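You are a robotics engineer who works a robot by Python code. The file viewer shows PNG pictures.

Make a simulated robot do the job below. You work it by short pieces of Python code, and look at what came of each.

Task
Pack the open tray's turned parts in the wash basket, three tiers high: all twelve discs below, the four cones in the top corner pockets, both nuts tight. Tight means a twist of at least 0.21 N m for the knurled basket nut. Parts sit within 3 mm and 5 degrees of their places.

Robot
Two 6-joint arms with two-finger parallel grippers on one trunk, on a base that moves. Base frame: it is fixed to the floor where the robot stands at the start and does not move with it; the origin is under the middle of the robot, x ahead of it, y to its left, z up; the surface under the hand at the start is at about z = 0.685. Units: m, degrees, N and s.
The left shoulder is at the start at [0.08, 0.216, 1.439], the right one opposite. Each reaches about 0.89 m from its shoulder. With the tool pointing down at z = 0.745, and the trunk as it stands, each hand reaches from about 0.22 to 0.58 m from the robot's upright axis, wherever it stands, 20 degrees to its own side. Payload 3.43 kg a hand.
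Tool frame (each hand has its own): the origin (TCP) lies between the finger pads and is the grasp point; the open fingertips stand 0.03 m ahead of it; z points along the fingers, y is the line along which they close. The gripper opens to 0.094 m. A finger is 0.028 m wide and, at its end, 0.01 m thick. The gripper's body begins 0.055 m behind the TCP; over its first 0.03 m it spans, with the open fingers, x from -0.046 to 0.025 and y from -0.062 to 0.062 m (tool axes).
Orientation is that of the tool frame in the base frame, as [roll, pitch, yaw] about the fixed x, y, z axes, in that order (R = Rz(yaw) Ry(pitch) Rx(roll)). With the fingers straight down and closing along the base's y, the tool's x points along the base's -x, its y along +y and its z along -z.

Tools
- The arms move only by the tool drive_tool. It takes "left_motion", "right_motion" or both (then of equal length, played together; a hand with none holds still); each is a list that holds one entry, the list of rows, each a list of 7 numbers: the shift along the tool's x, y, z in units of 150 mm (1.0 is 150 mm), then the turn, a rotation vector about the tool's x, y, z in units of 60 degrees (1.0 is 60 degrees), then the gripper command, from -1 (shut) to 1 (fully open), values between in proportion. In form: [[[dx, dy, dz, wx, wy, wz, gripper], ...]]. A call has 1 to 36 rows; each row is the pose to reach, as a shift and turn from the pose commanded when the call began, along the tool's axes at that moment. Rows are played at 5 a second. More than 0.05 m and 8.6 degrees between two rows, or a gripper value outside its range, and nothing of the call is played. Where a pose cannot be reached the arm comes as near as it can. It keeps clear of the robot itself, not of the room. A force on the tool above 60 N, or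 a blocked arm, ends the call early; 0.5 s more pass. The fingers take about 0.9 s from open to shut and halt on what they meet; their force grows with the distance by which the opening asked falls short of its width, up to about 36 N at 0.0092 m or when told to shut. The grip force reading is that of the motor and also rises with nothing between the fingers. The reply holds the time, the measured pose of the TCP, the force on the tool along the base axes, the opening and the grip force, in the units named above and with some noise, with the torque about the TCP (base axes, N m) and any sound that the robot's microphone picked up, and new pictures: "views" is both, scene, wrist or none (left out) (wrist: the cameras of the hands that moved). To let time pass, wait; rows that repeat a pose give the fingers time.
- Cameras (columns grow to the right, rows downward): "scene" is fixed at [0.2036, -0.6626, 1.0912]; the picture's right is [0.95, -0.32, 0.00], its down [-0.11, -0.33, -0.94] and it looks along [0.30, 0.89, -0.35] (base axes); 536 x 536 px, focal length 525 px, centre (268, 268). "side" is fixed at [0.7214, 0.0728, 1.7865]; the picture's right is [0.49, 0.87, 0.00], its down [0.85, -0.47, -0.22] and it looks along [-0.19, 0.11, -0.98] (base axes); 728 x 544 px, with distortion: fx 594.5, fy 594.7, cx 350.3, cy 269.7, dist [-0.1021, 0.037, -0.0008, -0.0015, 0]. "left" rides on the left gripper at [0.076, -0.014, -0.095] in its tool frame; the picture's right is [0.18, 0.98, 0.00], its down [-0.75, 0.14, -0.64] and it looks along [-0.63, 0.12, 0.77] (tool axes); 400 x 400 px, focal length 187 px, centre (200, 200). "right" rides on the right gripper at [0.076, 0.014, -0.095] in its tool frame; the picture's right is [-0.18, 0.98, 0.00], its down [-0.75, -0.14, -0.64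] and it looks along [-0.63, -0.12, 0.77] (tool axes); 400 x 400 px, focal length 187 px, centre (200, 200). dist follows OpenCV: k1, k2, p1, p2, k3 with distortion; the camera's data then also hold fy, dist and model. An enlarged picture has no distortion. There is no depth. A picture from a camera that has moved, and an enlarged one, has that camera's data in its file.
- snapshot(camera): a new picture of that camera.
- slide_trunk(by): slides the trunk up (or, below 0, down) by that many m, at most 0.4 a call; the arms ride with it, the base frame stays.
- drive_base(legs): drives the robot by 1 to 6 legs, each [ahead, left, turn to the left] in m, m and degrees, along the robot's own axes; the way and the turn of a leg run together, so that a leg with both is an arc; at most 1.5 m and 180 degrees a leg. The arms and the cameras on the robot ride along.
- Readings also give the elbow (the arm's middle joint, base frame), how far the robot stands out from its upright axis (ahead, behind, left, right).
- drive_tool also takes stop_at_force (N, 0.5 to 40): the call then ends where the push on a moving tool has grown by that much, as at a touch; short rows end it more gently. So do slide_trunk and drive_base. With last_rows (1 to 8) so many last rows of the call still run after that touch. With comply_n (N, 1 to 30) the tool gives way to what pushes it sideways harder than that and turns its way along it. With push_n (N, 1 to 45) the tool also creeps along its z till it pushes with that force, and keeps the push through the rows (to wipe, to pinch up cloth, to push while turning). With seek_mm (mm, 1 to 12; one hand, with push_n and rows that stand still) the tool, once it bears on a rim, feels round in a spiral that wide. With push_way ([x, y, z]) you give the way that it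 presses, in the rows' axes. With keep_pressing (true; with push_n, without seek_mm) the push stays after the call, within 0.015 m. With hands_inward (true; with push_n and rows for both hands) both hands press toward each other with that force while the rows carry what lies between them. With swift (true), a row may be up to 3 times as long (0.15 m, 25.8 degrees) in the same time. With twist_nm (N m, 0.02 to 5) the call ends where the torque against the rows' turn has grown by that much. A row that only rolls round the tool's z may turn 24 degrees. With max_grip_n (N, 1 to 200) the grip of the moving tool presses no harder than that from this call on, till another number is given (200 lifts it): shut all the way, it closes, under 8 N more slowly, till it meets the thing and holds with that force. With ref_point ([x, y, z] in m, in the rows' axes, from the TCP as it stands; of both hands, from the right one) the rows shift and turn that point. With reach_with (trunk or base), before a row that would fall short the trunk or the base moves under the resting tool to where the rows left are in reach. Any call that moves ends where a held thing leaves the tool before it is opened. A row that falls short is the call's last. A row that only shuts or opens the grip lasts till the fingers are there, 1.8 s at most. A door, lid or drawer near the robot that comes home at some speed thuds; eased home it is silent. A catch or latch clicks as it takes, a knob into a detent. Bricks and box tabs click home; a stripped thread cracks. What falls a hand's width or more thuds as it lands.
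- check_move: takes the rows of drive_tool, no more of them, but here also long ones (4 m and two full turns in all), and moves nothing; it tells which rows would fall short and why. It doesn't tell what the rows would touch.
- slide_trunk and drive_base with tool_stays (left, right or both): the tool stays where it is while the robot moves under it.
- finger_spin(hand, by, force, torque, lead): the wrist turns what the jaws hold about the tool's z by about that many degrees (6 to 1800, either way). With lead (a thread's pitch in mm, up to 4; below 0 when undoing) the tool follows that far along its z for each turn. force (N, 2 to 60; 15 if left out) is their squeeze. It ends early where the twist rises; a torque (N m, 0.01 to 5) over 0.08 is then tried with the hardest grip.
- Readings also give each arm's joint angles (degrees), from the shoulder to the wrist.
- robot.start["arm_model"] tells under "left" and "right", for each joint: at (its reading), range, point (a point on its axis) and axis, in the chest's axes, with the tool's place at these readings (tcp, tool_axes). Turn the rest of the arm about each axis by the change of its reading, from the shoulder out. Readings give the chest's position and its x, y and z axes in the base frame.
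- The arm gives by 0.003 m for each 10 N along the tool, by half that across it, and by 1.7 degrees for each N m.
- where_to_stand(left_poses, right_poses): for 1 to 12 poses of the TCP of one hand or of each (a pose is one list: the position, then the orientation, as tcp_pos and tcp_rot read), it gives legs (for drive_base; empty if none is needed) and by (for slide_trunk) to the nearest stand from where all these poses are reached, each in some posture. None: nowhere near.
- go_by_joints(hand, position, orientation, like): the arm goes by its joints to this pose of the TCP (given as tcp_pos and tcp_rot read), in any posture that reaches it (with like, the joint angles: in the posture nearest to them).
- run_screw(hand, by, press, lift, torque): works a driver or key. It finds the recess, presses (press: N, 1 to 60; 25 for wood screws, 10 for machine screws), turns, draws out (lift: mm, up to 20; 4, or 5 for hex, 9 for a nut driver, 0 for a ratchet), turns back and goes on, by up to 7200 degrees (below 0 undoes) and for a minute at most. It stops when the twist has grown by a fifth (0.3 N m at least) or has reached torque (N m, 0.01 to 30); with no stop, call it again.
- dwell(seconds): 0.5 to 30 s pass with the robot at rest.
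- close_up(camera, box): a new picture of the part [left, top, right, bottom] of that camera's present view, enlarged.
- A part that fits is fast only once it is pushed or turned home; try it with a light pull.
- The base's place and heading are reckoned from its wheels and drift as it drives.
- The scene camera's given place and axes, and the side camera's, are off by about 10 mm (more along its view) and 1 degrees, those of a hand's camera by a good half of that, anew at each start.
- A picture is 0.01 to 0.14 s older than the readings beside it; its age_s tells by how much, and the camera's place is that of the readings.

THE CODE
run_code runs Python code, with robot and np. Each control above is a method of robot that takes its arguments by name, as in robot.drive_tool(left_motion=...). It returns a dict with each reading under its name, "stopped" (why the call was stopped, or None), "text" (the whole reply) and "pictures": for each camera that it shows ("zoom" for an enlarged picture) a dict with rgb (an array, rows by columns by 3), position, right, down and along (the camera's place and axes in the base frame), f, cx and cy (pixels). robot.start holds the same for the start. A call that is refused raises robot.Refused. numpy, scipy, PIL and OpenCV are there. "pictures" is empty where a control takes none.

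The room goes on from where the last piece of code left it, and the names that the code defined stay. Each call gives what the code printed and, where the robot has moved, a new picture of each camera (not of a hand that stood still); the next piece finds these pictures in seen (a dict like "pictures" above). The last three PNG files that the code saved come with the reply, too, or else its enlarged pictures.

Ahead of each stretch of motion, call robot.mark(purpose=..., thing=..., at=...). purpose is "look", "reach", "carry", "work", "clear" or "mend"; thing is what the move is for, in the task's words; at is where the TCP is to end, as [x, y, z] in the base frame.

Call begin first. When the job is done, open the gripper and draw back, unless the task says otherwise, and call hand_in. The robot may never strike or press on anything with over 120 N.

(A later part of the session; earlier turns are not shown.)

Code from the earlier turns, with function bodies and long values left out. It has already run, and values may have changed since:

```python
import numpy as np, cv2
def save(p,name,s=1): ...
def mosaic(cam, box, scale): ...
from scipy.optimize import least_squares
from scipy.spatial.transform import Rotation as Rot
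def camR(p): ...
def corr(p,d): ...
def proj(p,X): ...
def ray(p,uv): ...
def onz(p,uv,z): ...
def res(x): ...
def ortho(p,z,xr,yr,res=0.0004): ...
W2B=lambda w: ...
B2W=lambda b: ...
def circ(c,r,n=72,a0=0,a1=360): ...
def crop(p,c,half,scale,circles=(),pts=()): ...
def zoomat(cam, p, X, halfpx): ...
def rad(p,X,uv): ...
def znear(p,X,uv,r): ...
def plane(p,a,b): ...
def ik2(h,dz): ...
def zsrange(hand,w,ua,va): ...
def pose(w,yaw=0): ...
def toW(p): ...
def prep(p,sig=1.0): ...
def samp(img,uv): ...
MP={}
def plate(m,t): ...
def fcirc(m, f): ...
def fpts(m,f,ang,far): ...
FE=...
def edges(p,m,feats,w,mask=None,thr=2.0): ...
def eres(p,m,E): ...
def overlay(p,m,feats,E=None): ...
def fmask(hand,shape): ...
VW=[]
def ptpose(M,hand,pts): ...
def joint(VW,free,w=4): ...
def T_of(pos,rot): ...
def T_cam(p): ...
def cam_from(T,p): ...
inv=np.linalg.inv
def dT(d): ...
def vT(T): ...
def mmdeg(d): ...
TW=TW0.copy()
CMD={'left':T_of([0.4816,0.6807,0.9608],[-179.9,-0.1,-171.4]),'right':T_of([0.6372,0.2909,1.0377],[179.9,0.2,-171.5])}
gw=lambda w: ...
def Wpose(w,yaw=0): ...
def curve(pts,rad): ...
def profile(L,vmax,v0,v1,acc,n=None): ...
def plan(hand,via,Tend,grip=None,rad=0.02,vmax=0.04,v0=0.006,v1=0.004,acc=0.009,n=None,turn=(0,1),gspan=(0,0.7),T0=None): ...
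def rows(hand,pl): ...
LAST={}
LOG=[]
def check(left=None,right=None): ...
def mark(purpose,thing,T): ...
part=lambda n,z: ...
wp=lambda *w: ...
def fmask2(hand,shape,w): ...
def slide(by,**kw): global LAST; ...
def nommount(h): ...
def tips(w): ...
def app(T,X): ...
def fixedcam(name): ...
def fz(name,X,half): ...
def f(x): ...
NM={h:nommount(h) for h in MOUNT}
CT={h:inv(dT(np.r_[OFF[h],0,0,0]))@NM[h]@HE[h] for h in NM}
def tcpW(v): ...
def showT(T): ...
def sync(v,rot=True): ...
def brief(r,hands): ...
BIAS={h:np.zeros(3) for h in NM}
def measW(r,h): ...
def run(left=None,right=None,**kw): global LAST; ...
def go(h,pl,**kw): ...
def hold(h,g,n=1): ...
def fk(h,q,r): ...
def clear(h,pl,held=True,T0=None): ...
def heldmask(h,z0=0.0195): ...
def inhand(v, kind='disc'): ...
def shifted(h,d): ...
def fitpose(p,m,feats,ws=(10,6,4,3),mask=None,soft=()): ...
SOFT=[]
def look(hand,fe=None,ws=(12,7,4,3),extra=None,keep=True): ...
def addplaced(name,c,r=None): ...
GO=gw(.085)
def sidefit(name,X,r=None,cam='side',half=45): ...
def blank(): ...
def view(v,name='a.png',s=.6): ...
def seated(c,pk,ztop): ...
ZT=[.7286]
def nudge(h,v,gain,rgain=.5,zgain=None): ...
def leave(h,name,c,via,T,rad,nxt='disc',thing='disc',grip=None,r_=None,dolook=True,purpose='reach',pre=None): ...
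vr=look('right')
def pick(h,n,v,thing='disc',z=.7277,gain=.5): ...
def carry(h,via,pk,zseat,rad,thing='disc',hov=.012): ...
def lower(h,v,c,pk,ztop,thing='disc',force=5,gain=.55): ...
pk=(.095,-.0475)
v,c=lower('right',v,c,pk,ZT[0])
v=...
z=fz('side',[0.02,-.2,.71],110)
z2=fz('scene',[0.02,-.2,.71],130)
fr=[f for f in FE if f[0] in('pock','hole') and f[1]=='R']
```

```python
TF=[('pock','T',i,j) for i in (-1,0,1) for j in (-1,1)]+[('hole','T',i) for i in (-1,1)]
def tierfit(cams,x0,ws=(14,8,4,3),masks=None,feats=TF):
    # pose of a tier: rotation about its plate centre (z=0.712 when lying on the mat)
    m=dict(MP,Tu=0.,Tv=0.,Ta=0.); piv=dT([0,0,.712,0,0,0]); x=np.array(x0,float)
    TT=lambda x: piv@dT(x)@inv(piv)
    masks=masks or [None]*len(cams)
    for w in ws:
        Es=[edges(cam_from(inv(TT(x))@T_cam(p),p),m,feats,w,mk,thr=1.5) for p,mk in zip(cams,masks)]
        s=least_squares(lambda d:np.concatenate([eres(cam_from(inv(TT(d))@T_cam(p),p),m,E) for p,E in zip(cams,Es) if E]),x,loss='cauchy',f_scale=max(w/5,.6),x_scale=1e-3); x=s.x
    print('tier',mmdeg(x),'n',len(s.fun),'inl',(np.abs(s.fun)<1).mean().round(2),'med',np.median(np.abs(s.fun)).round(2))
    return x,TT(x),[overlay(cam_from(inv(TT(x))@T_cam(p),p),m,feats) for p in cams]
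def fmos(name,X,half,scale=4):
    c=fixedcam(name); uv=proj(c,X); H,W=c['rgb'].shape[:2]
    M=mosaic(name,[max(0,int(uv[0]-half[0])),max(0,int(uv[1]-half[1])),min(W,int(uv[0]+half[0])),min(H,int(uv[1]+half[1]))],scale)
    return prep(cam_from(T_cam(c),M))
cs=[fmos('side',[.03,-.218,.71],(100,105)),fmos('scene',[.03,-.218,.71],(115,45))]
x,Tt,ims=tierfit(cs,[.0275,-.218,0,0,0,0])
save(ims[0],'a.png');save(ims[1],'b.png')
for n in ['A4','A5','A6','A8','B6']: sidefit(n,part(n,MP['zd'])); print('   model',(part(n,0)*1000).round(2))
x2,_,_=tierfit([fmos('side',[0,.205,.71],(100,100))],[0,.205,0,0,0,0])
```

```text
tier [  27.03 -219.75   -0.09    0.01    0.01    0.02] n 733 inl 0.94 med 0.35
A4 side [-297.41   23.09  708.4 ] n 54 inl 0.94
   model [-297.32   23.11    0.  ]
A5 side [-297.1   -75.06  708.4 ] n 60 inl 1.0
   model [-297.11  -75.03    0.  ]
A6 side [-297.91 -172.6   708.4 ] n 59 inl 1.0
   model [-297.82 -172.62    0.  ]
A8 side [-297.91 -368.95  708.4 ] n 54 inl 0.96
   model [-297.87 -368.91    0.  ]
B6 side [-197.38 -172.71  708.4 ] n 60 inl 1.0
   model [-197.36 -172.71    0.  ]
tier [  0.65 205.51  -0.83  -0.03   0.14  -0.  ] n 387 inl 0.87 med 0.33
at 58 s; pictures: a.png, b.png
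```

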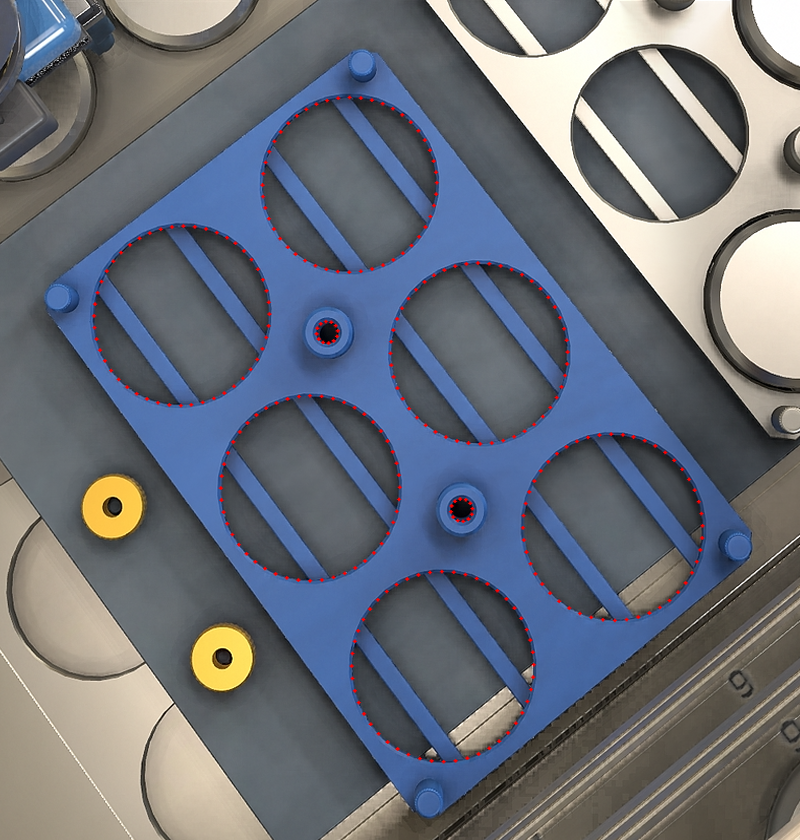

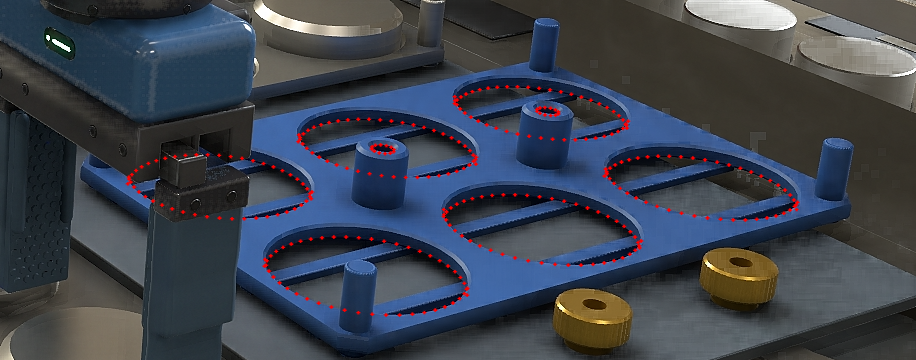

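```python
MP['Ru'],MP['Rv'],MP['Ra']=x[0],x[1],x[5]
def verify(v,f):
    E=[e for e in v['E'] if e[0]==f]; rr=eres(v['p'],v['mm'],E) if E else np.array([])
    n=(np.abs(rr)<1.2).sum(); print('verify',f,n); assert n>=25
def cycle(h,n,v,via,pk,rad,ztop,thing='disc',gain=.5):
    verify(v,(thing,n))
    pick(h,n,v,thing,gain=gain)
    v,c=carry(h,via,pk,ztop+(.0188 if thing=='disc' else -.004),rad,thing)
    if np.hypot(*(c[:2,3]-pk))<.004 and np.degrees(np.arccos(-c[2,2]))<2 and (np.abs(eres(v['p'],v['mm'],v['E']))<1).sum()>50:
        v,c=lower(h,v,c,pk,ztop,thing); ok=seated(c,pk,ztop)
    else: ok=False
    print('ok',ok); return v,c,ok
pk=(0,-.0475)
v,c,ok=cycle('right','B7',v,[part('B7',.79),(0,-.11,.79),(*pk,.79)],pk,[.035,.04,.018],ZT[0])
if ok:
    v=leave('right','S0R',c,[(*pk,.785),(0,-.11,.785),part('B6',.785)],Wpose(part('B6',.744)),[.015,.04,.03])
    cc,z,_=sidefit('S0R',[*pk,ZT[0]])
view(v)
```

```text
verify ('disc', 'B7') 60
t 59.9 stopped: None chest z 1.2795
  right W [-196.91 -270.33  726.52    0.      0.05   -0.07] err [ 0.4  0.4 -1.2] F [-0.6, 0.3, 1.1] M [-0.04, -0.05, 0.01] w 0.0751 35.5 q [6.6, -13.9, 0.0, 112.8, -0.1, -99.0, -6.8]
16 (np.float64(0.0097), (0.05, -0.006, -0.075), array([-0.   , -0.047,  0.759]))
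check: every row is in reach
t 63.6 stopped: None chest z 1.2795
  right W [ -0.04 -47.31 758.25   0.03   0.1   -0.21] err [-0.   0.2 -1.2] F [1.0, -0.4, -3.0] M [0.01, -0.01, 0.02] w 0.0751 35.9 q [-22.7, 24.0, 0.0, 72.7, -0.1, -96.8, 22.4]
look right 131 med 0.49 inl 0.69 shift [-0.93 -0.74  1.21] rot [-0.02  0.03  0.13] tcp [ -0.99 -47.94 759.42   0.01   0.13  -0.07] vs cmd [-0.99 -0.44  0.02]
in hand [-0.69  0.05 18.94 -0.17 -0.18  0.  ] n 56 inl 0.89
part top in W [ -0.34 -47.89 740.48   0.17  -0.05  -0.07]
move [  0.34   0.39 -11.88]
t 64.7 stopped: None chest z 1.2796
  right W [  0.93 -46.5  747.18   0.01   0.08  -0.22] err [ 1.   0.8 -0.2] F [-1.2, 0.4, 0.6] M [-0.06, 0.08, -0.04] w 0.0751 35.9 q [-22.7, 24.1, 0.0, 70.2, -0.1, -94.5, 22.5]
look right 99 med 0.49 inl 0.77 shift [-1.4  -1.03  0.28] rot [-0.03  0.06  0.15] tcp [ -0.54 -47.41 747.39  -0.02   0.14  -0.07] vs cmd [-0.43 -0.1   0.06]
in hand [-0.68  0.06 18.96 -0.09 -0.16  0.  ] n 58 inl 0.95
part top in W [  0.1  -47.36 728.43   0.07  -0.02  -0.07]
seat err [ 0.1   0.14 -0.17] tilt 0.08
ok True
12 (np.float64(0.0096), (0.05, -0.006, -0.075), array([-0.   , -0.047,  0.747]))
check: every row is in reach
t 65.5 stopped: None chest z 1.2795
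  right W [  0.38 -47.2  746.24  -0.1    0.2   -0.15] err [ 0.7  0.2 -1.1] F [0.0, 0.4, -0.2] M [0.06, 0.01, 0.01] w 0.0852 0.0 q [-22.7, 24.2, 0.0, 70.0, -0.1, -94.3, 22.5]
t 68.4 stopped: None chest z 1.2795
  right W [-197.64 -172.88  743.61   -0.      0.06   -0.16] err [-0.3 -0.2 -0.4] F [-0.7, 0.5, -0.8] M [0.01, 0.08, -0.01] w 0.0852 0.1 q [-14.1, -12.8, 0.0, 114.5, -0.1, -101.9, 13.9]
look right 93 med 0.25 inl 1.0 shift [-0.39 -0.09 -1.13] rot [-0.01  0.01  0.08] tcp [-198.02 -172.9   742.47   -0.01    0.07   -0.08] vs cmd [-0.66 -0.19 -1.53]
S0R side [  0.   -47.25 728.6 ] n 60 inl 1.0
at 68 s; pictures: scene, right, side, a.png
```

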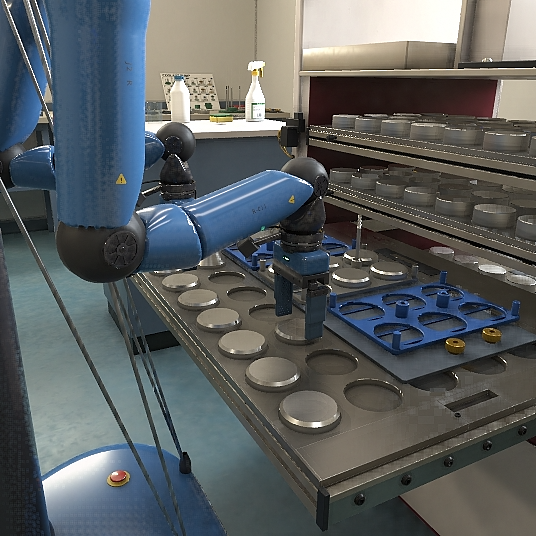

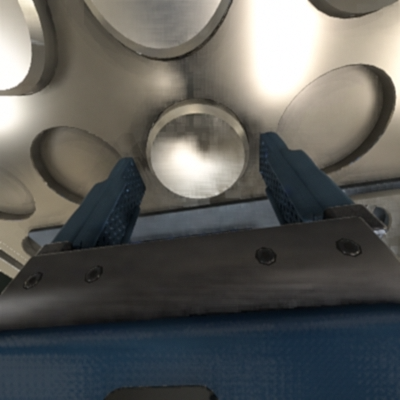

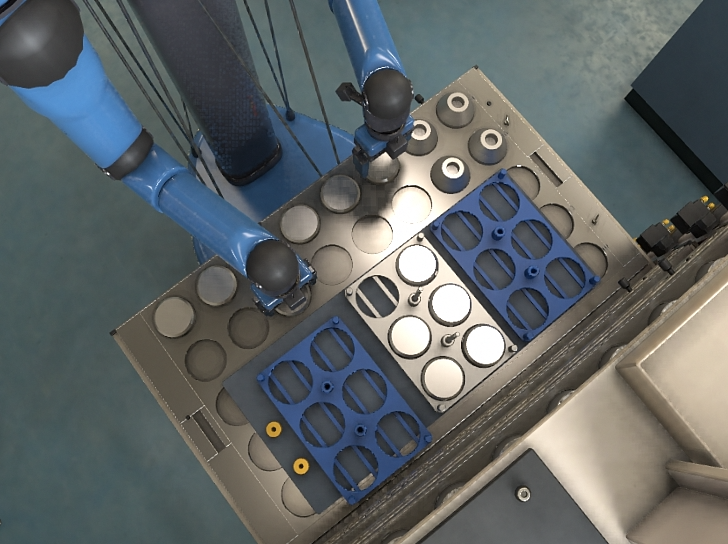

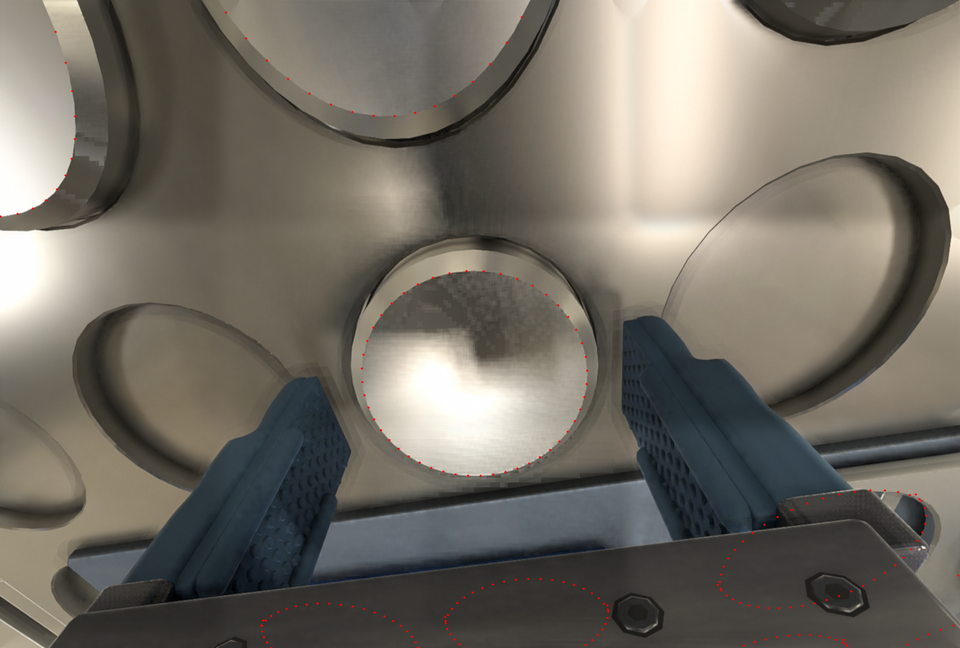

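```python
pk=(-.095,-.0475)
v,c,ok=cycle('right','B6',v,[part('B6',.79),(*pk,.79)],pk,[.035,.022],ZT[0])
view(v)
ch=B2W(np.array(LAST['chest position']))+[.0034,0,.0014]; print(ch)
ua,va=ch[:2]
for nm,h,w in [('far1','R',(.095,-.0475,.747)),('far2','L',(.095,.0475,.783)),('far2','R',(.095,-.0475,.783)),('mid2','L',(-.17,.1,.825)),('mid2','R',(-.17,-.17,.825)),('A up','R',(-.298,-.27,.79)),('mid3','L',(-.17,.1,.858)),('near3 up','L',(-.095,.0475,.86)),('far3','L',(.095,.0475,.819)),('far3R','L',(.095,-.0475,.819)),('tier pick far','R',(.0745,-.22,.748)),('tier up far','R',(.04,-.15,.895)),('tier over far','R',(.0475,0,.895)),('tier down far','R',(.0475,0,.784)),('tierL pick','L',(.0475,.205,.748)),('tierL up','L',(.01,.15,.895)),('nut','R',(.06,-.341,.738)),('nut up','R',(-.0475,0,.885)),('nut far','R',(.0475,0,.838))]:
    print('  ',nm,h,[float(x) for x in zsrange(h,w,ua,va)])
```

```text
verify ('disc', 'B6') 60
t 70.8 stopped: None chest z 1.2795
  right W [-195.11 -173.27  726.67    0.06    0.08   -0.15] err [ 2.2 -0.6 -1. ] F [-0.8, 0.5, -0.3] M [-0.02, -0.05, 0.0] w 0.0746 36.1 q [-13.9, -12.8, 0.0, 111.8, -0.1, -99.3, 13.7]
12 (np.float64(0.0185), (-0.025, -0.062, -0.055), array([-0.095, -0.047,  0.764]))
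check: every row is in reach
t 73.5 stopped: None chest z 1.2795
  right W [-94.71 -45.39 758.94   0.04   0.25  -0.17] err [ 0.3  2.1 -0.5] F [0.0, 0.4, -2.9] M [0.02, -0.05, 0.04] w 0.0746 35.9 q [-27.9, 9.9, 0.0, 93.1, 0.0, -103.2, 27.6]
look right 78 med 0.3 inl 0.87 shift [-0.44 -0.33  0.71] rot [-0.07  0.    0.05] tcp [-95.14 -45.76 759.66  -0.02   0.25  -0.12] vs cmd [-0.14  1.74  0.26]
in hand [ 0.16  0.06 18.8  -0.11 -0.2   0.  ] n 57 inl 0.84
part top in W [-95.37 -45.72 740.86   0.09   0.05  -0.12]
move [  0.37  -1.78 -12.26]
t 74.6 stopped: None chest z 1.2795
  right W [-92.59 -48.01 749.14   0.01   0.25  -0.17] err [2.1 0.5 2.1] F [-0.4, 0.7, -3.6] M [0.0, 0.01, 0.02] w 0.0746 36.1 q [-27.5, 9.9, 0.0, 91.2, 0.0, -101.3, 27.2]
look right 60 med 0.31 inl 0.92 shift [-0.53 -0.06 -0.07] rot [-0.02 -0.01  0.06] tcp [-93.09 -48.04 749.08  -0.01   0.24  -0.12] vs cmd [1.59 0.47 2.07]
in hand [ 0.18  0.07 18.73 -0.12 -0.14  0.  ] n 57 inl 0.89
part top in W [-93.35 -47.97 730.35   0.11   0.1   -0.12]
seat err [ 1.65 -0.47  1.75] tilt 0.15
ok False
[-0.5416 -0.0217  1.2809]
   far1 R [0.588, 1.09, 1.295]
   far2 L [0.576, 1.14, 1.35]
   far2 R [0.588, 1.125, 1.33]
   mid2 L [0.306, 1.3, 1.505]
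   mid2 R [0.299, 1.3, 1.505]
   A up R [0.167, 1.24, 1.505]
   mid3 L [0.306, 1.335, 1.505]
   near3 up L [0.395, 1.325, 1.505]
   far3 L [0.576, 1.175, 1.385]
   far3R L [0.607, 1.135, 1.335]
   tier pick far R [0.536, 1.14, 1.37]
   tier up far R [0.509, 1.31, 1.505]
   tier over far R [0.562, 1.265, 1.485]
   tier down far R [0.562, 1.155, 1.375]
   tierL pick L [0.509, 1.16, 1.405]
   tierL up L [0.474, 1.33, 1.505]
   nut R [0.532, 1.135, 1.365]
   nut up R [0.477, 1.32, 1.505]
   nut far R [0.562, 1.21, 1.425]
at 75 s; pictures: scene, right, side, a.png
```

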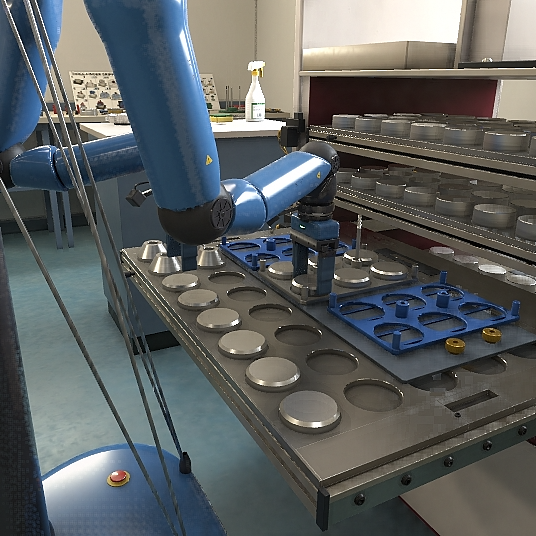

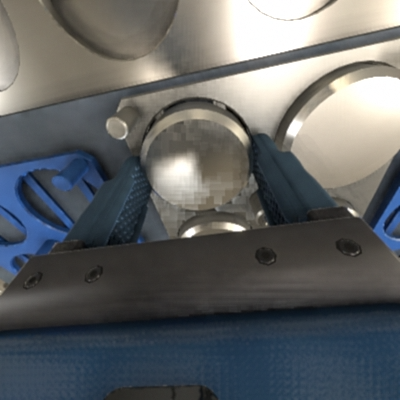

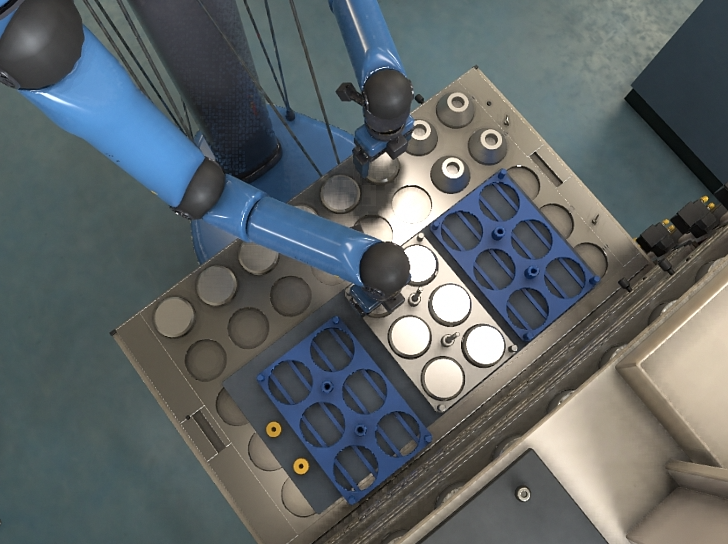

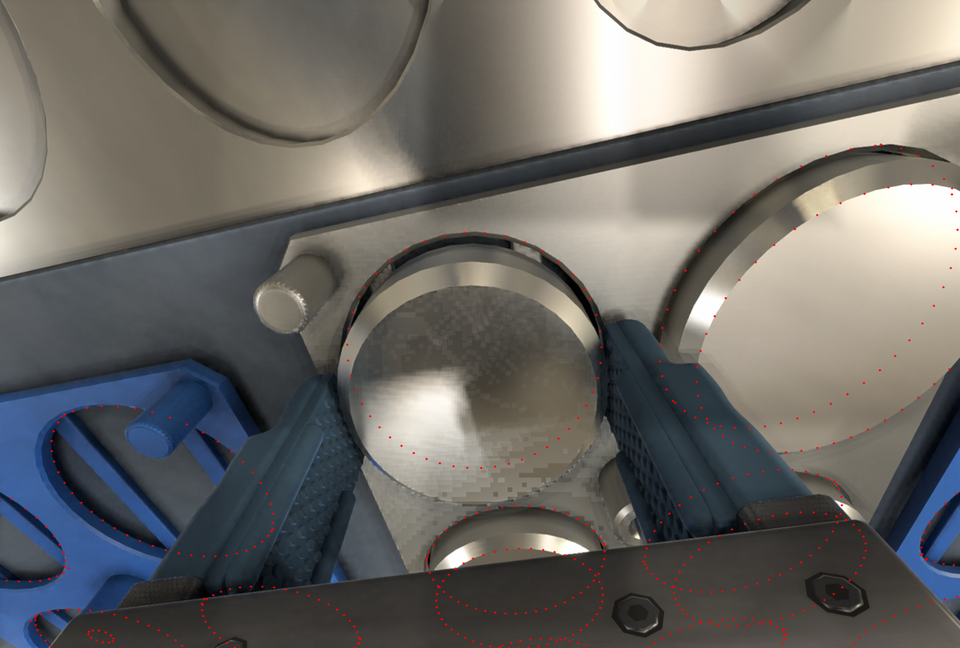

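```python
h='right'
r=go(h,[(shifted(h,[-.001,0,-.0016]),-1)],views='none')
addplaced('S-1R',c[:3,3]+[-.001,0,-.0017])
mark('clear','disc',Wpose([*pk,.79]))
r=go(h,hold(h,GO),views='none')
r=slide(.042)
x,Tt,ims=tierfit([fmos('side',[.03,-.218,.71],(100,105)),fmos('scene',[.03,-.218,.71],(115,45))],[MP['Ru'],MP['Rv'],0,0,0,0])
SL=app(Tt,[.0475,0,.7366]); print(SL)
T=Wpose([SL[0],SL[1],.775],90)
pl=plan(h,[wp(-.095,-.10,.795),wp(SL[0],SL[1],.795)],T,grip=gw(.042),rad=[.04,.02],turn=(.2,.88),gspan=(.25,1),v1=.002,vmax=.025,n=17)
cl=clear(h,pl,False); print(len(pl),cl); t=check(right=pl)
if 'short' not in t and cl[0]>.006:
    mark('reach','basket tier',Wpose([SL[0],SL[1],.7486],90))
    r=go(h,pl); v=look(h); view(v)
    for n in ('S1L','S0L','S-1L','S1R','S0R','S-1R'): sidefit(n,[MP[n+'u'],MP[n+'v'],ZT[0]])
```

```text
t 75.1 stopped: None chest z 1.2795
  right W [-94.59 -47.49 746.64  -0.1    0.2   -0.15] err [0.5 0.8 0.4] F [0.8, 0.7, -0.9] M [-0.08, 0.03, -0.01] w 0.0746 35.5 q [-27.6, 9.5, 0.0, 91.3, 0.0, -101.0, 27.4]
t 76.1 stopped: None chest z 1.2795
  right W [-94.53 -47.7  747.74  -0.1    0.2   -0.15] err [0.5 0.6 1.5] F [-0.9, 0.2, 0.1] M [-0.01, 0.02, 0.01] w 0.0845 0.0 q [-27.6, 9.6, 0.0, 91.1, 0.0, -100.9, 27.4]
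t 77.1 stopped: None chest z 1.3201
  left W [-293.17  120.73  814.42   -0.1    -0.3    -0.25] err [ 4.5 -0.2 -2.6] F [-0.4, 0.8, 0.2] M [0.0, -0.04, -0.01] w 0.0849 0.1 q [-23.5, -28.0, 0.0, 131.3, -0.1, -103.0, 23.5]
  right W [-94.37 -47.32 788.24  -0.1    0.2   -0.15] err [ 0.7  1.  -0. ] F [-1.2, -1.4, -0.2] M [-0.01, -0.01, -0.03] w 0.0845 0.1 q [-27.6, 9.6, 0.0, 91.4, 0.0, -101.2, 27.4]
tier [  27.03 -219.75   -0.09    0.01    0.02    0.02] n 754 inl 0.93 med 0.34
[ 0.0745 -0.2197  0.7365]
17 (np.float64(0.0203), (-0.025, -0.062, -0.055), array([-0.095, -0.048,  0.788]))
check: every row is in reach
t 80.8 stopped: None chest z 1.3201
  right W [  72.88 -213.76  775.51    0.01    0.28   90.04] err [-1.7  6.   0.5] F [0.0, -0.3, -0.4] M [0.01, 0.0, 0.0] w 0.0419 0.1 q [-2.4, 32.0, 0.0, 55.4, -0.2, -87.4, -88.0]
look right 186 med 0.72 inl 0.63 shift [ 1.38 -4.39  0.38] rot [-0.05 -0.11  0.  ] tcp [  74.43 -218.23  775.86   -0.11    0.23   90.04] vs cmd [-0.11  1.51  0.86]
S1L side [ 96.22  48.37 728.6 ] n 60 inl 1.0
S0L side [ -0.01  48.46 728.6 ] n 60 inl 1.0
S-1L side [-95.47  46.47 728.6 ] n 60 inl 1.0
S1R side [ 95.14 -48.15 728.6 ] n 60 inl 1.0
S0R side [  0.   -47.25 728.6 ] n 60 inl 1.0
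S-1R side [-95.62 -47.61 728.6 ] n 60 inl 1.0
at 81 s; pictures: scene, right, left, side, a.png
```

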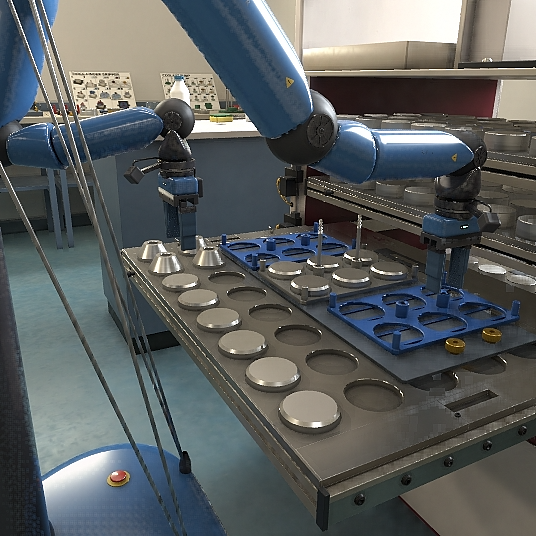

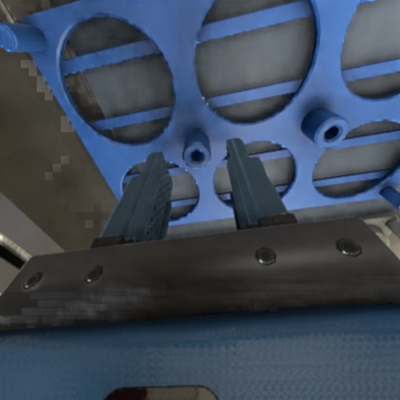

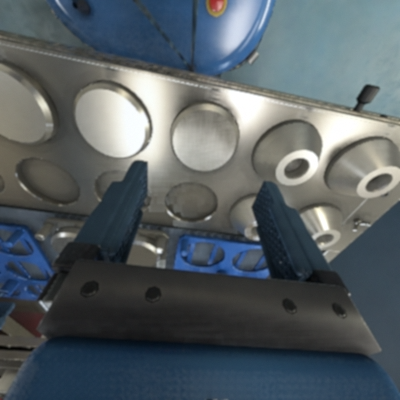

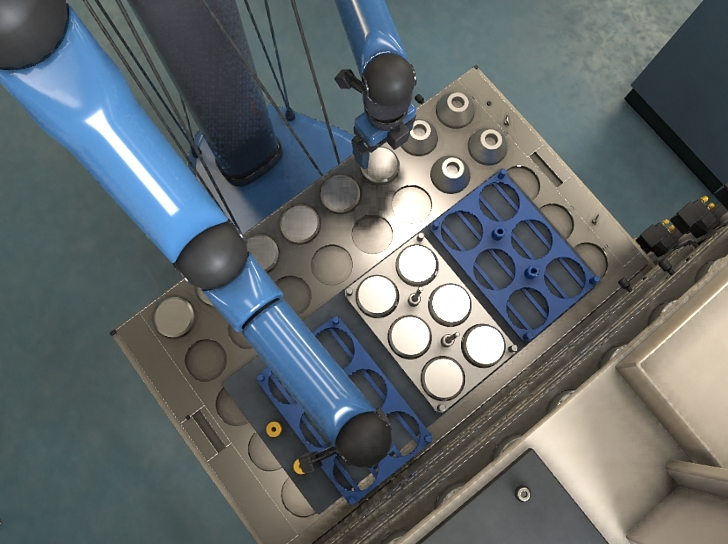

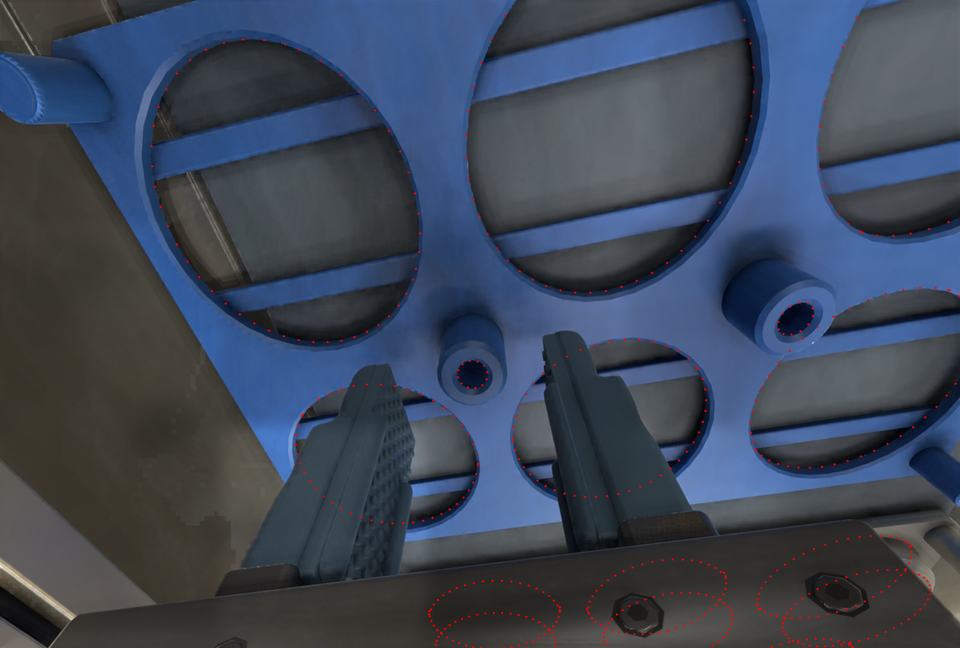

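```python
WOFF={'left':np.array([3.5+.3,-.15+.1,1.4-.3])/1000,'right':np.array([3.05-.3,0.3,1.65-.2])/1000}
def measW(r,h):
    p=r['pictures'].get(h)
    T=inv(TW)@(T_cam(p)@inv(NM[h]) if p is not None else T_of(r[h+'_tcp_pos'],r[h+'_tcp_rot']))
    T[:3,3]+=WOFF[h]; return T
def handview(hand):
    M=mosaic(hand,[0,0,400,270],4)
    T=inv(TW)@T_cam(M)@inv(NM[hand]); T[:3,3]+=WOFF[hand]
    return M,prep(cam_from(T@CT[hand],M))
def fmask2(hand,shape,w):
    # project the fingers and the gripper body
    p=cam_from(CT[hand],dict(f=746.8,cx=800.,cy=800.)); m=np.zeros(shape[:2],np.uint8)
    for s in (-1,1):
        for (xh,y0,y1,z0,z1) in [(.0155,-.001,.0125,0,.0315),(.018,-.003,.021,-.055,.003)]:
            X=np.array([[x,s*(w/2+y),z] for x in(-xh,xh) for y in(y0,y1) for z in(z0,z1)])
            cv2.fillConvexPoly(m,cv2.convexHull(proj(p,X).astype(np.int32)),1)
    poly=[(0,1030),(1440,855),(1600,950),(1600,1600),(0,1600)] if hand=='right' else [(150,1080),(300,1025),(1440,1140),(1440,1600),(0,1600)]
    cv2.fillPoly(m,[np.array(poly)],1)
    return m>0
def look(hand,fe=None,ws=(12,7,4,3),extra=None,keep=True):
    M,p=handview(hand)
    mask=fmask2(hand,M['rgb'].shape,LAST[hand+'_width']+.001)
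    if extra is not None: mask=mask|extra
    fe=list(FE if fe is None else fe)
    q,E,rr=fitpose(p,MP,fe,ws,mask,[n for n in SOFT if ('c',n) in fe])
    v=dict(p=q,hand=hand,raw=M,mask=mask,ep=1,E=E,fe=fe,r=LAST,cmd=CMD[hand].copy(),mm=fitpose.mm)
    d=T_cam(q)[:3,3]-T_cam(p)[:3,3]
    print('look',hand,len(rr),'med',np.median(np.abs(rr)).round(2),'inl',(np.abs(rr)<1).mean().round(2),'shift',(d*1000).round(2),'rot',np.degrees(Rot.from_matrix(T_cam(q)[:3,:3]@T_cam(p)[:3,:3].T).as_rotvec()).round(2),'tcp',showT(tcpW(v)),'vs cmd',((tcpW(v)[:3,3]-(inv(TW)@CMD[hand])[:3,3])*1000).round(2))
    if keep: VW.append(v)
    return v
v=look(h)
nudge(h,v,.6,.5,.6)
T=Wpose([SL[0],SL[1],.7486],90)
r=go(h,plan(h,[],T,vmax=.009,v0=.005,v1=.003)+[(T,-1)])
assert not r['stopped'] and .018<r['right_width']<.024
T=Wpose([.040,SL[1],.80],90)
pl=plan(h,[wp(SL[0],SL[1],.764),wp(.040,SL[1],.782)],T,rad=.012,vmax=.016,v0=.004,v1=.006,acc=.004); t=check(right=pl)
mark('carry','basket tier',Wpose([.0475,0,.785],90))
r=go(h,pl)
M,p=handview(h); mk=fmask2(h,M['rgb'].shape,.022)
x1,Tt1,ims=tierfit([p],[-.0075,SL[1],.0514,0,0,0],masks=[mk]); save(ims[0],'a.png',.6)
x,Tt,ims=tierfit([fmos('side',[0,-.218,.76],(105,110)),fmos('scene',[0,-.218,.76],(120,45))],x1); save(ims[0],'b.png');save(ims[1],'c.png')
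```

```text
look right 263 med 0.66 inl 0.72 shift [-1.21 -1.03  0.06] rot [-0.03 -0.16  0.04] tcp [  74.26 -218.28  775.89   -0.13    0.17   90.08] vs cmd [-0.27  1.46  0.89]
t 82.7 stopped: None chest z 1.32
  right W [  74.71 -218.75  748.48    0.29   -0.19   89.97] err [ 0.2  1.  -0.1] F [-1.0, 0.2, -0.6] M [-0.04, -0.03, -0.01] w 0.0214 36.7 q [-2.2, 33.2, 0.0, 48.5, 0.2, -81.5, -88.2]
check: every row is in reach
t 84.4 stopped: None chest z 1.3201
  right W [  41.07 -218.42  800.61    0.28   -0.32   89.83] err [1.1 1.3 0.6] F [0.5, 1.4, -1.3] M [0.0, -0.14, 0.0] w 0.0214 36.2 q [-2.3, 24.5, 0.0, 72.1, 0.2, -96.4, -88.0]
tier [  -6.43 -218.92   51.75    0.14    0.09   -0.12] n 226 inl 0.73 med 0.54
tier [  -7.06 -219.73   51.17   -0.08   -0.11    0.  ] n 533 inl 0.9 med 0.34
at 84 s; pictures: scene, right, side, a.png, b.png, c.png
```

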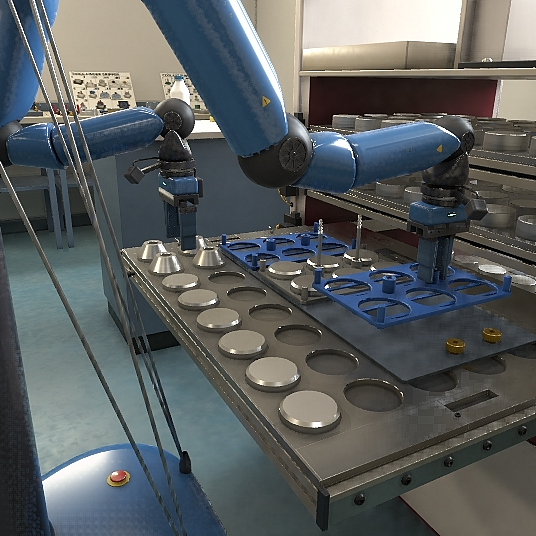

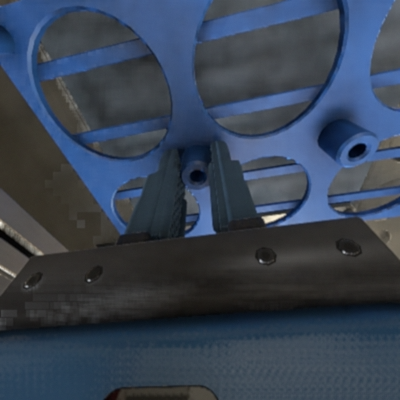

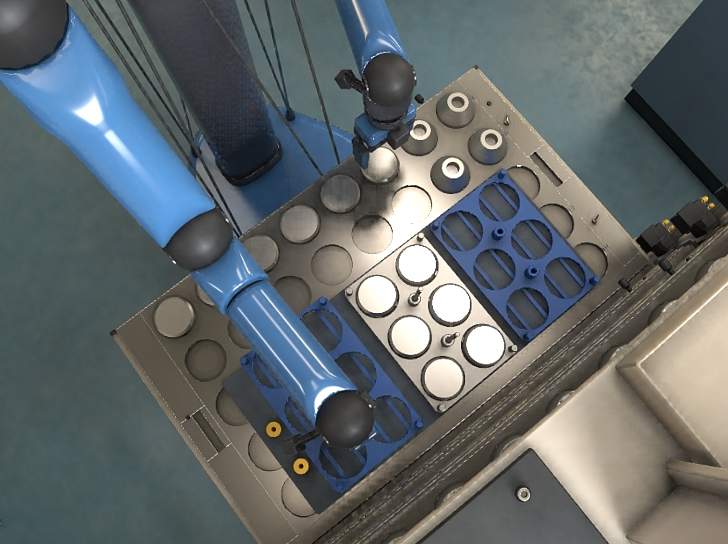

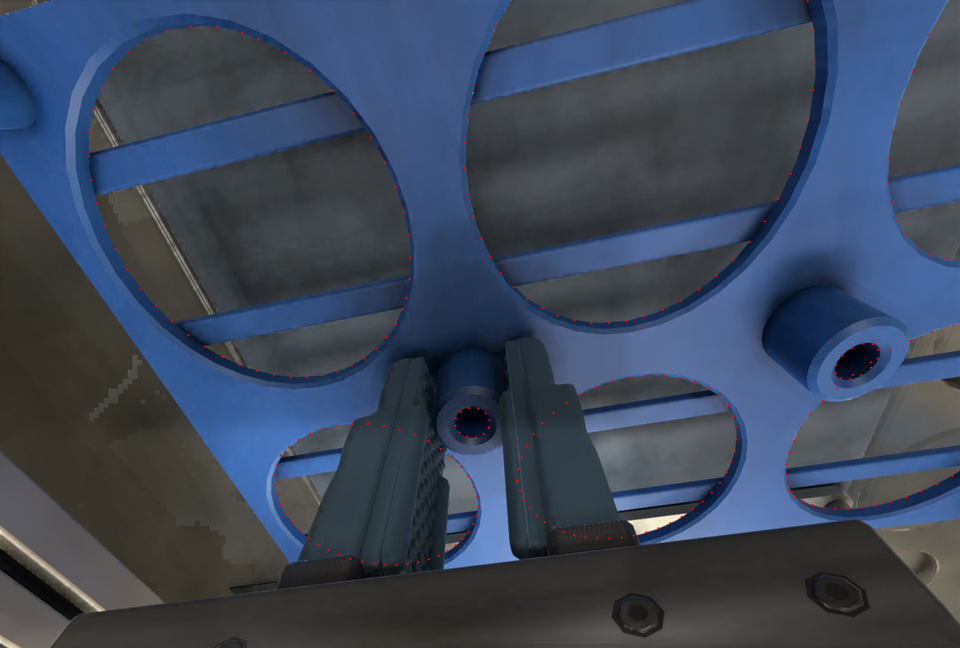

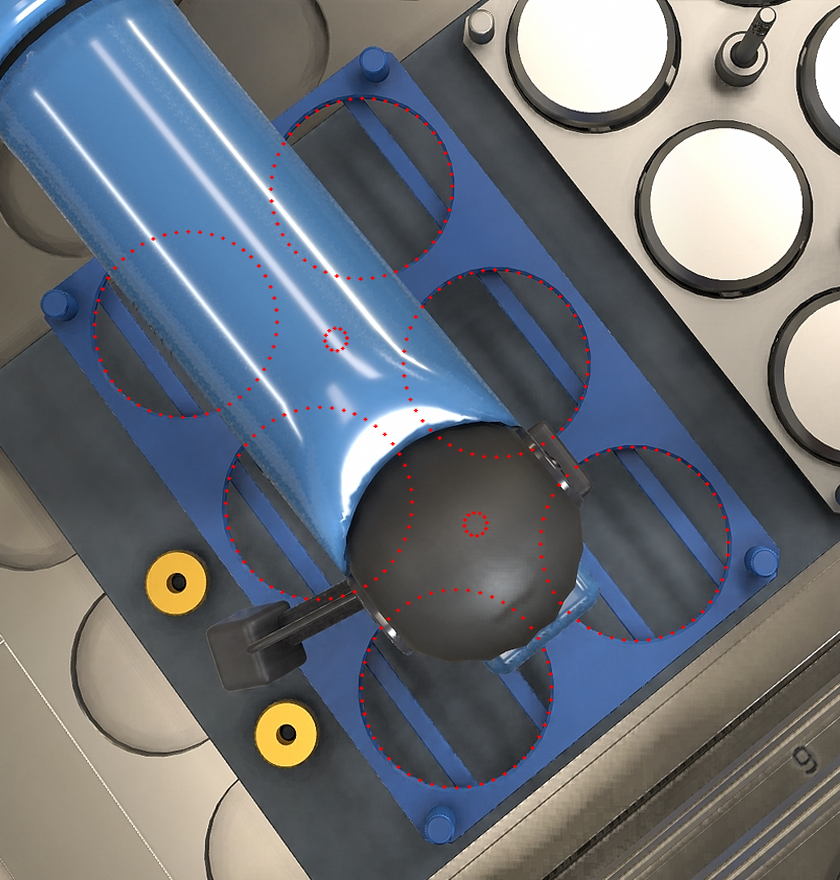

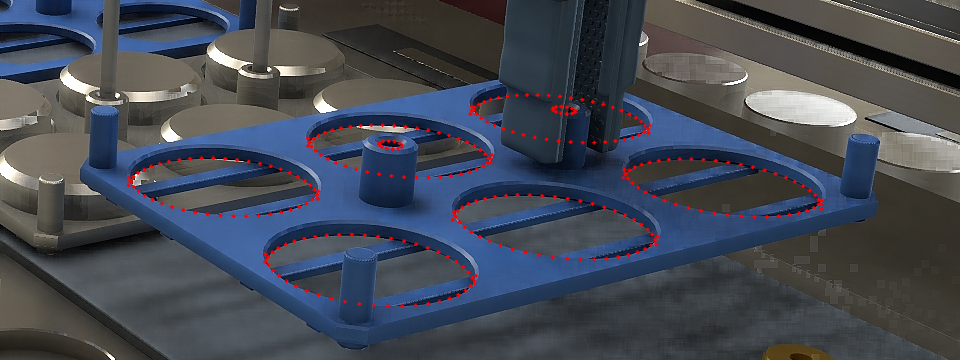

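```python
ims=[];ZR=[]
for u in (-.0475,.0475):
    X=np.array([u,0,.8335])
    za=fz('side',X,40); zb=fz('scene',X,30); ZR.append((za,zb))
    ims.append(np.hstack([crop(za,X,50,5,circles=[(X,.003)],pts=[X]),crop(zb,X,50,5,circles=[(X,.003),(X-[0,0,.003],.004),(X-[0,0,.011],.004)],pts=[X])]))
    print(za['f']/np.linalg.norm(X-za['position'])*5/1000,zb['f']/np.linalg.norm(X-zb['position'])*5/1000,'px/mm')
save(np.vstack(ims),'a.png')
```

```text
27.36248980224931 22.57957373187522 px/mm
27.16308884414957 21.46045339363361 px/mm
at 84 s; pictures: a.png
```

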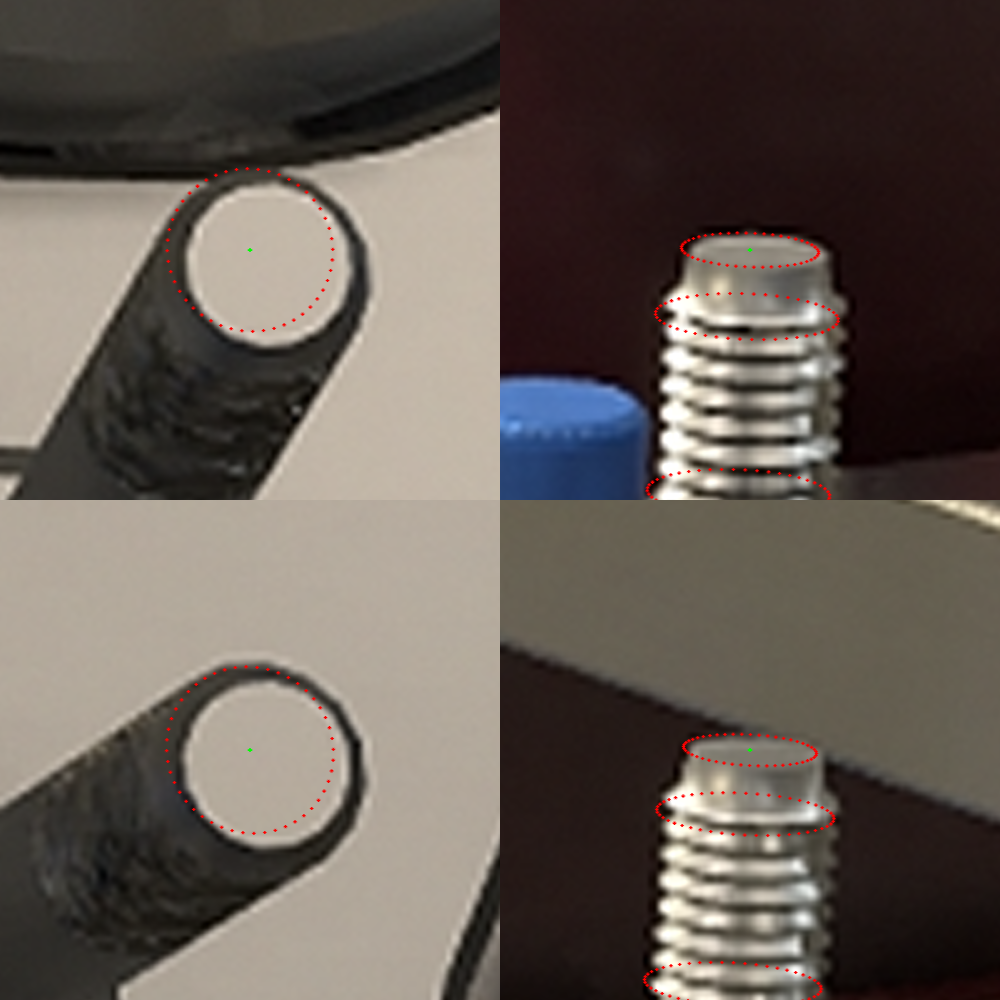

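```python
RT=[]
for (za,zb),u,da,db in zip(ZR,(-.0475,.0475),((18,13),(16,16)),((7,0),(4,1))):
    X=np.array([u,0,.8335]); ua_=proj(za,X)+np.array(da)/5; ub_=proj(zb,X)+np.array(db)/5
    s=least_squares(lambda Y:np.r_[proj(za,Y)-ua_,proj(zb,Y)-ub_],X,x_scale=1e-3); RT.append(s.x); print(s.x*1000,s.fun)
RT=np.array(RT)
Tw=inv(TW)@CMD[h]; S2=app(Tt,[.0475,0,.7366]); print('sleeve - tcp cmd',(S2-Tw[:3,3])*1000)
off=S2-Tw[:3,3]
T=Wpose([RT[1,0]-off[0],RT[1,1]-off[1],.888],90)
pl=plan(h,[wp(.040,-.20,.898),wp(RT[1,0]-off[0],RT[1,1]-off[1],.898)],T,rad=[.05,.006],vmax=.03,v0=.006,v1=.0015,acc=.005); t=check(right=pl)
for T_,g in pl: print((inv(TW)@T_)[:3,3]*1000)
```

```text
[-46.803    0.2932 833.3283] [-0.0103 -0.4248  0.4987  0.1208]
[ 48.192    0.2217 833.286 ] [ 0.0245 -0.7965  0.9858  0.1926]
sleeve - tcp cmd [  0.3911   0.0385 -12.1427]
check: every row is in reach
[  40.     -218.1429  807.9088]
[  40.     -215.6398  820.338 ]
[  40.     -212.2267  837.2864]
[  40.0236 -207.3248  858.6139]
[  40.3455 -194.4528  881.5229]
[  41.194  -169.8261  895.6828]
[  42.2905 -141.222   898.    ]
[  43.4123 -112.4349  898.    ]
[ 44.5341 -83.6477 898.    ]
[ 45.5773 -56.8778 898.    ]
[ 46.4414 -34.705  898.    ]
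[ 47.1258 -17.1402 898.    ]
[ 47.6304  -4.1914 897.871 ]
[ 47.8009   0.1832 891.7487]
[ 47.8009   0.1832 888.    ]
at 84 s; pictures: scene, side
```

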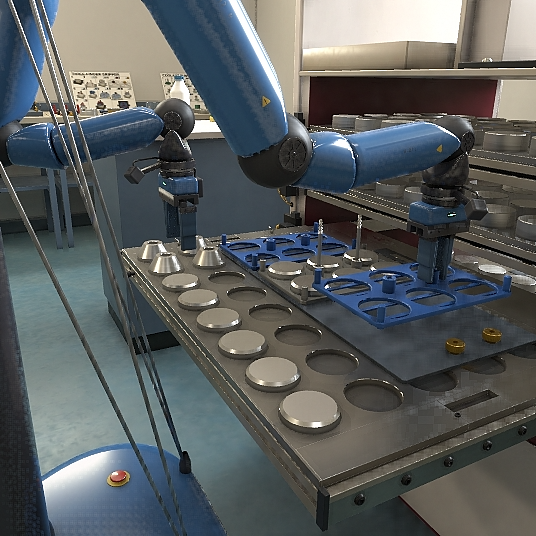

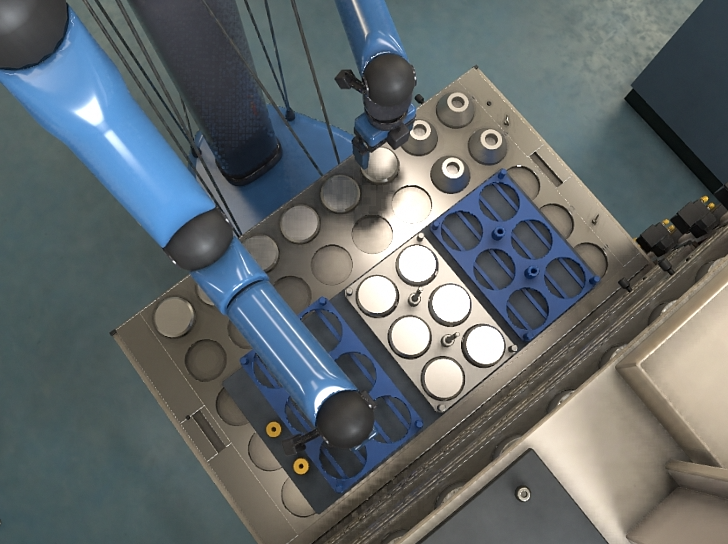

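```python
r=go(h,pl)
def tiercheck(x0,show=True):
    zc=.712+x0[2]
    cs=[fmos('side',[x0[0],x0[1],zc],(115,120)),fmos('scene',[x0[0],x0[1],zc],(105,35),5)]
    x,Tt,ims=tierfit(cs,x0)
    for i,u in enumerate((-.0475,.0475)):
        print(' hole bottom - rod tip',((app(Tt,[u,0,.7005])-RT[i])*1000).round(2))
    if show: save(ims[0],'b.png');save(ims[1],'c.png')
    return x,Tt
x,Tt=tiercheck([.0007,0.0003,.139,0,0,0])
```

```text
t 87.8 stopped: None chest z 1.3201
  right W [ 49.28   1.12 887.25   0.11  -0.28  89.86] err [ 1.5  0.9 -0.8] F [0.1, -1.2, -2.1] M [0.01, -0.09, -0.01] w 0.0214 36.1 q [-25.3, 36.8, 0.0, 67.2, 0.1, -103.7, -65.0]
tier [  0.64   1.04 138.95  -0.17  -0.08   0.02] n 497 inl 0.72 med 0.55
 hole bottom - rod tip [-0.05  0.7   6.06]
 hole bottom - rod tip [-0.04  0.8   6.23]
at 88 s; pictures: scene, right, side, b.png, c.png
```

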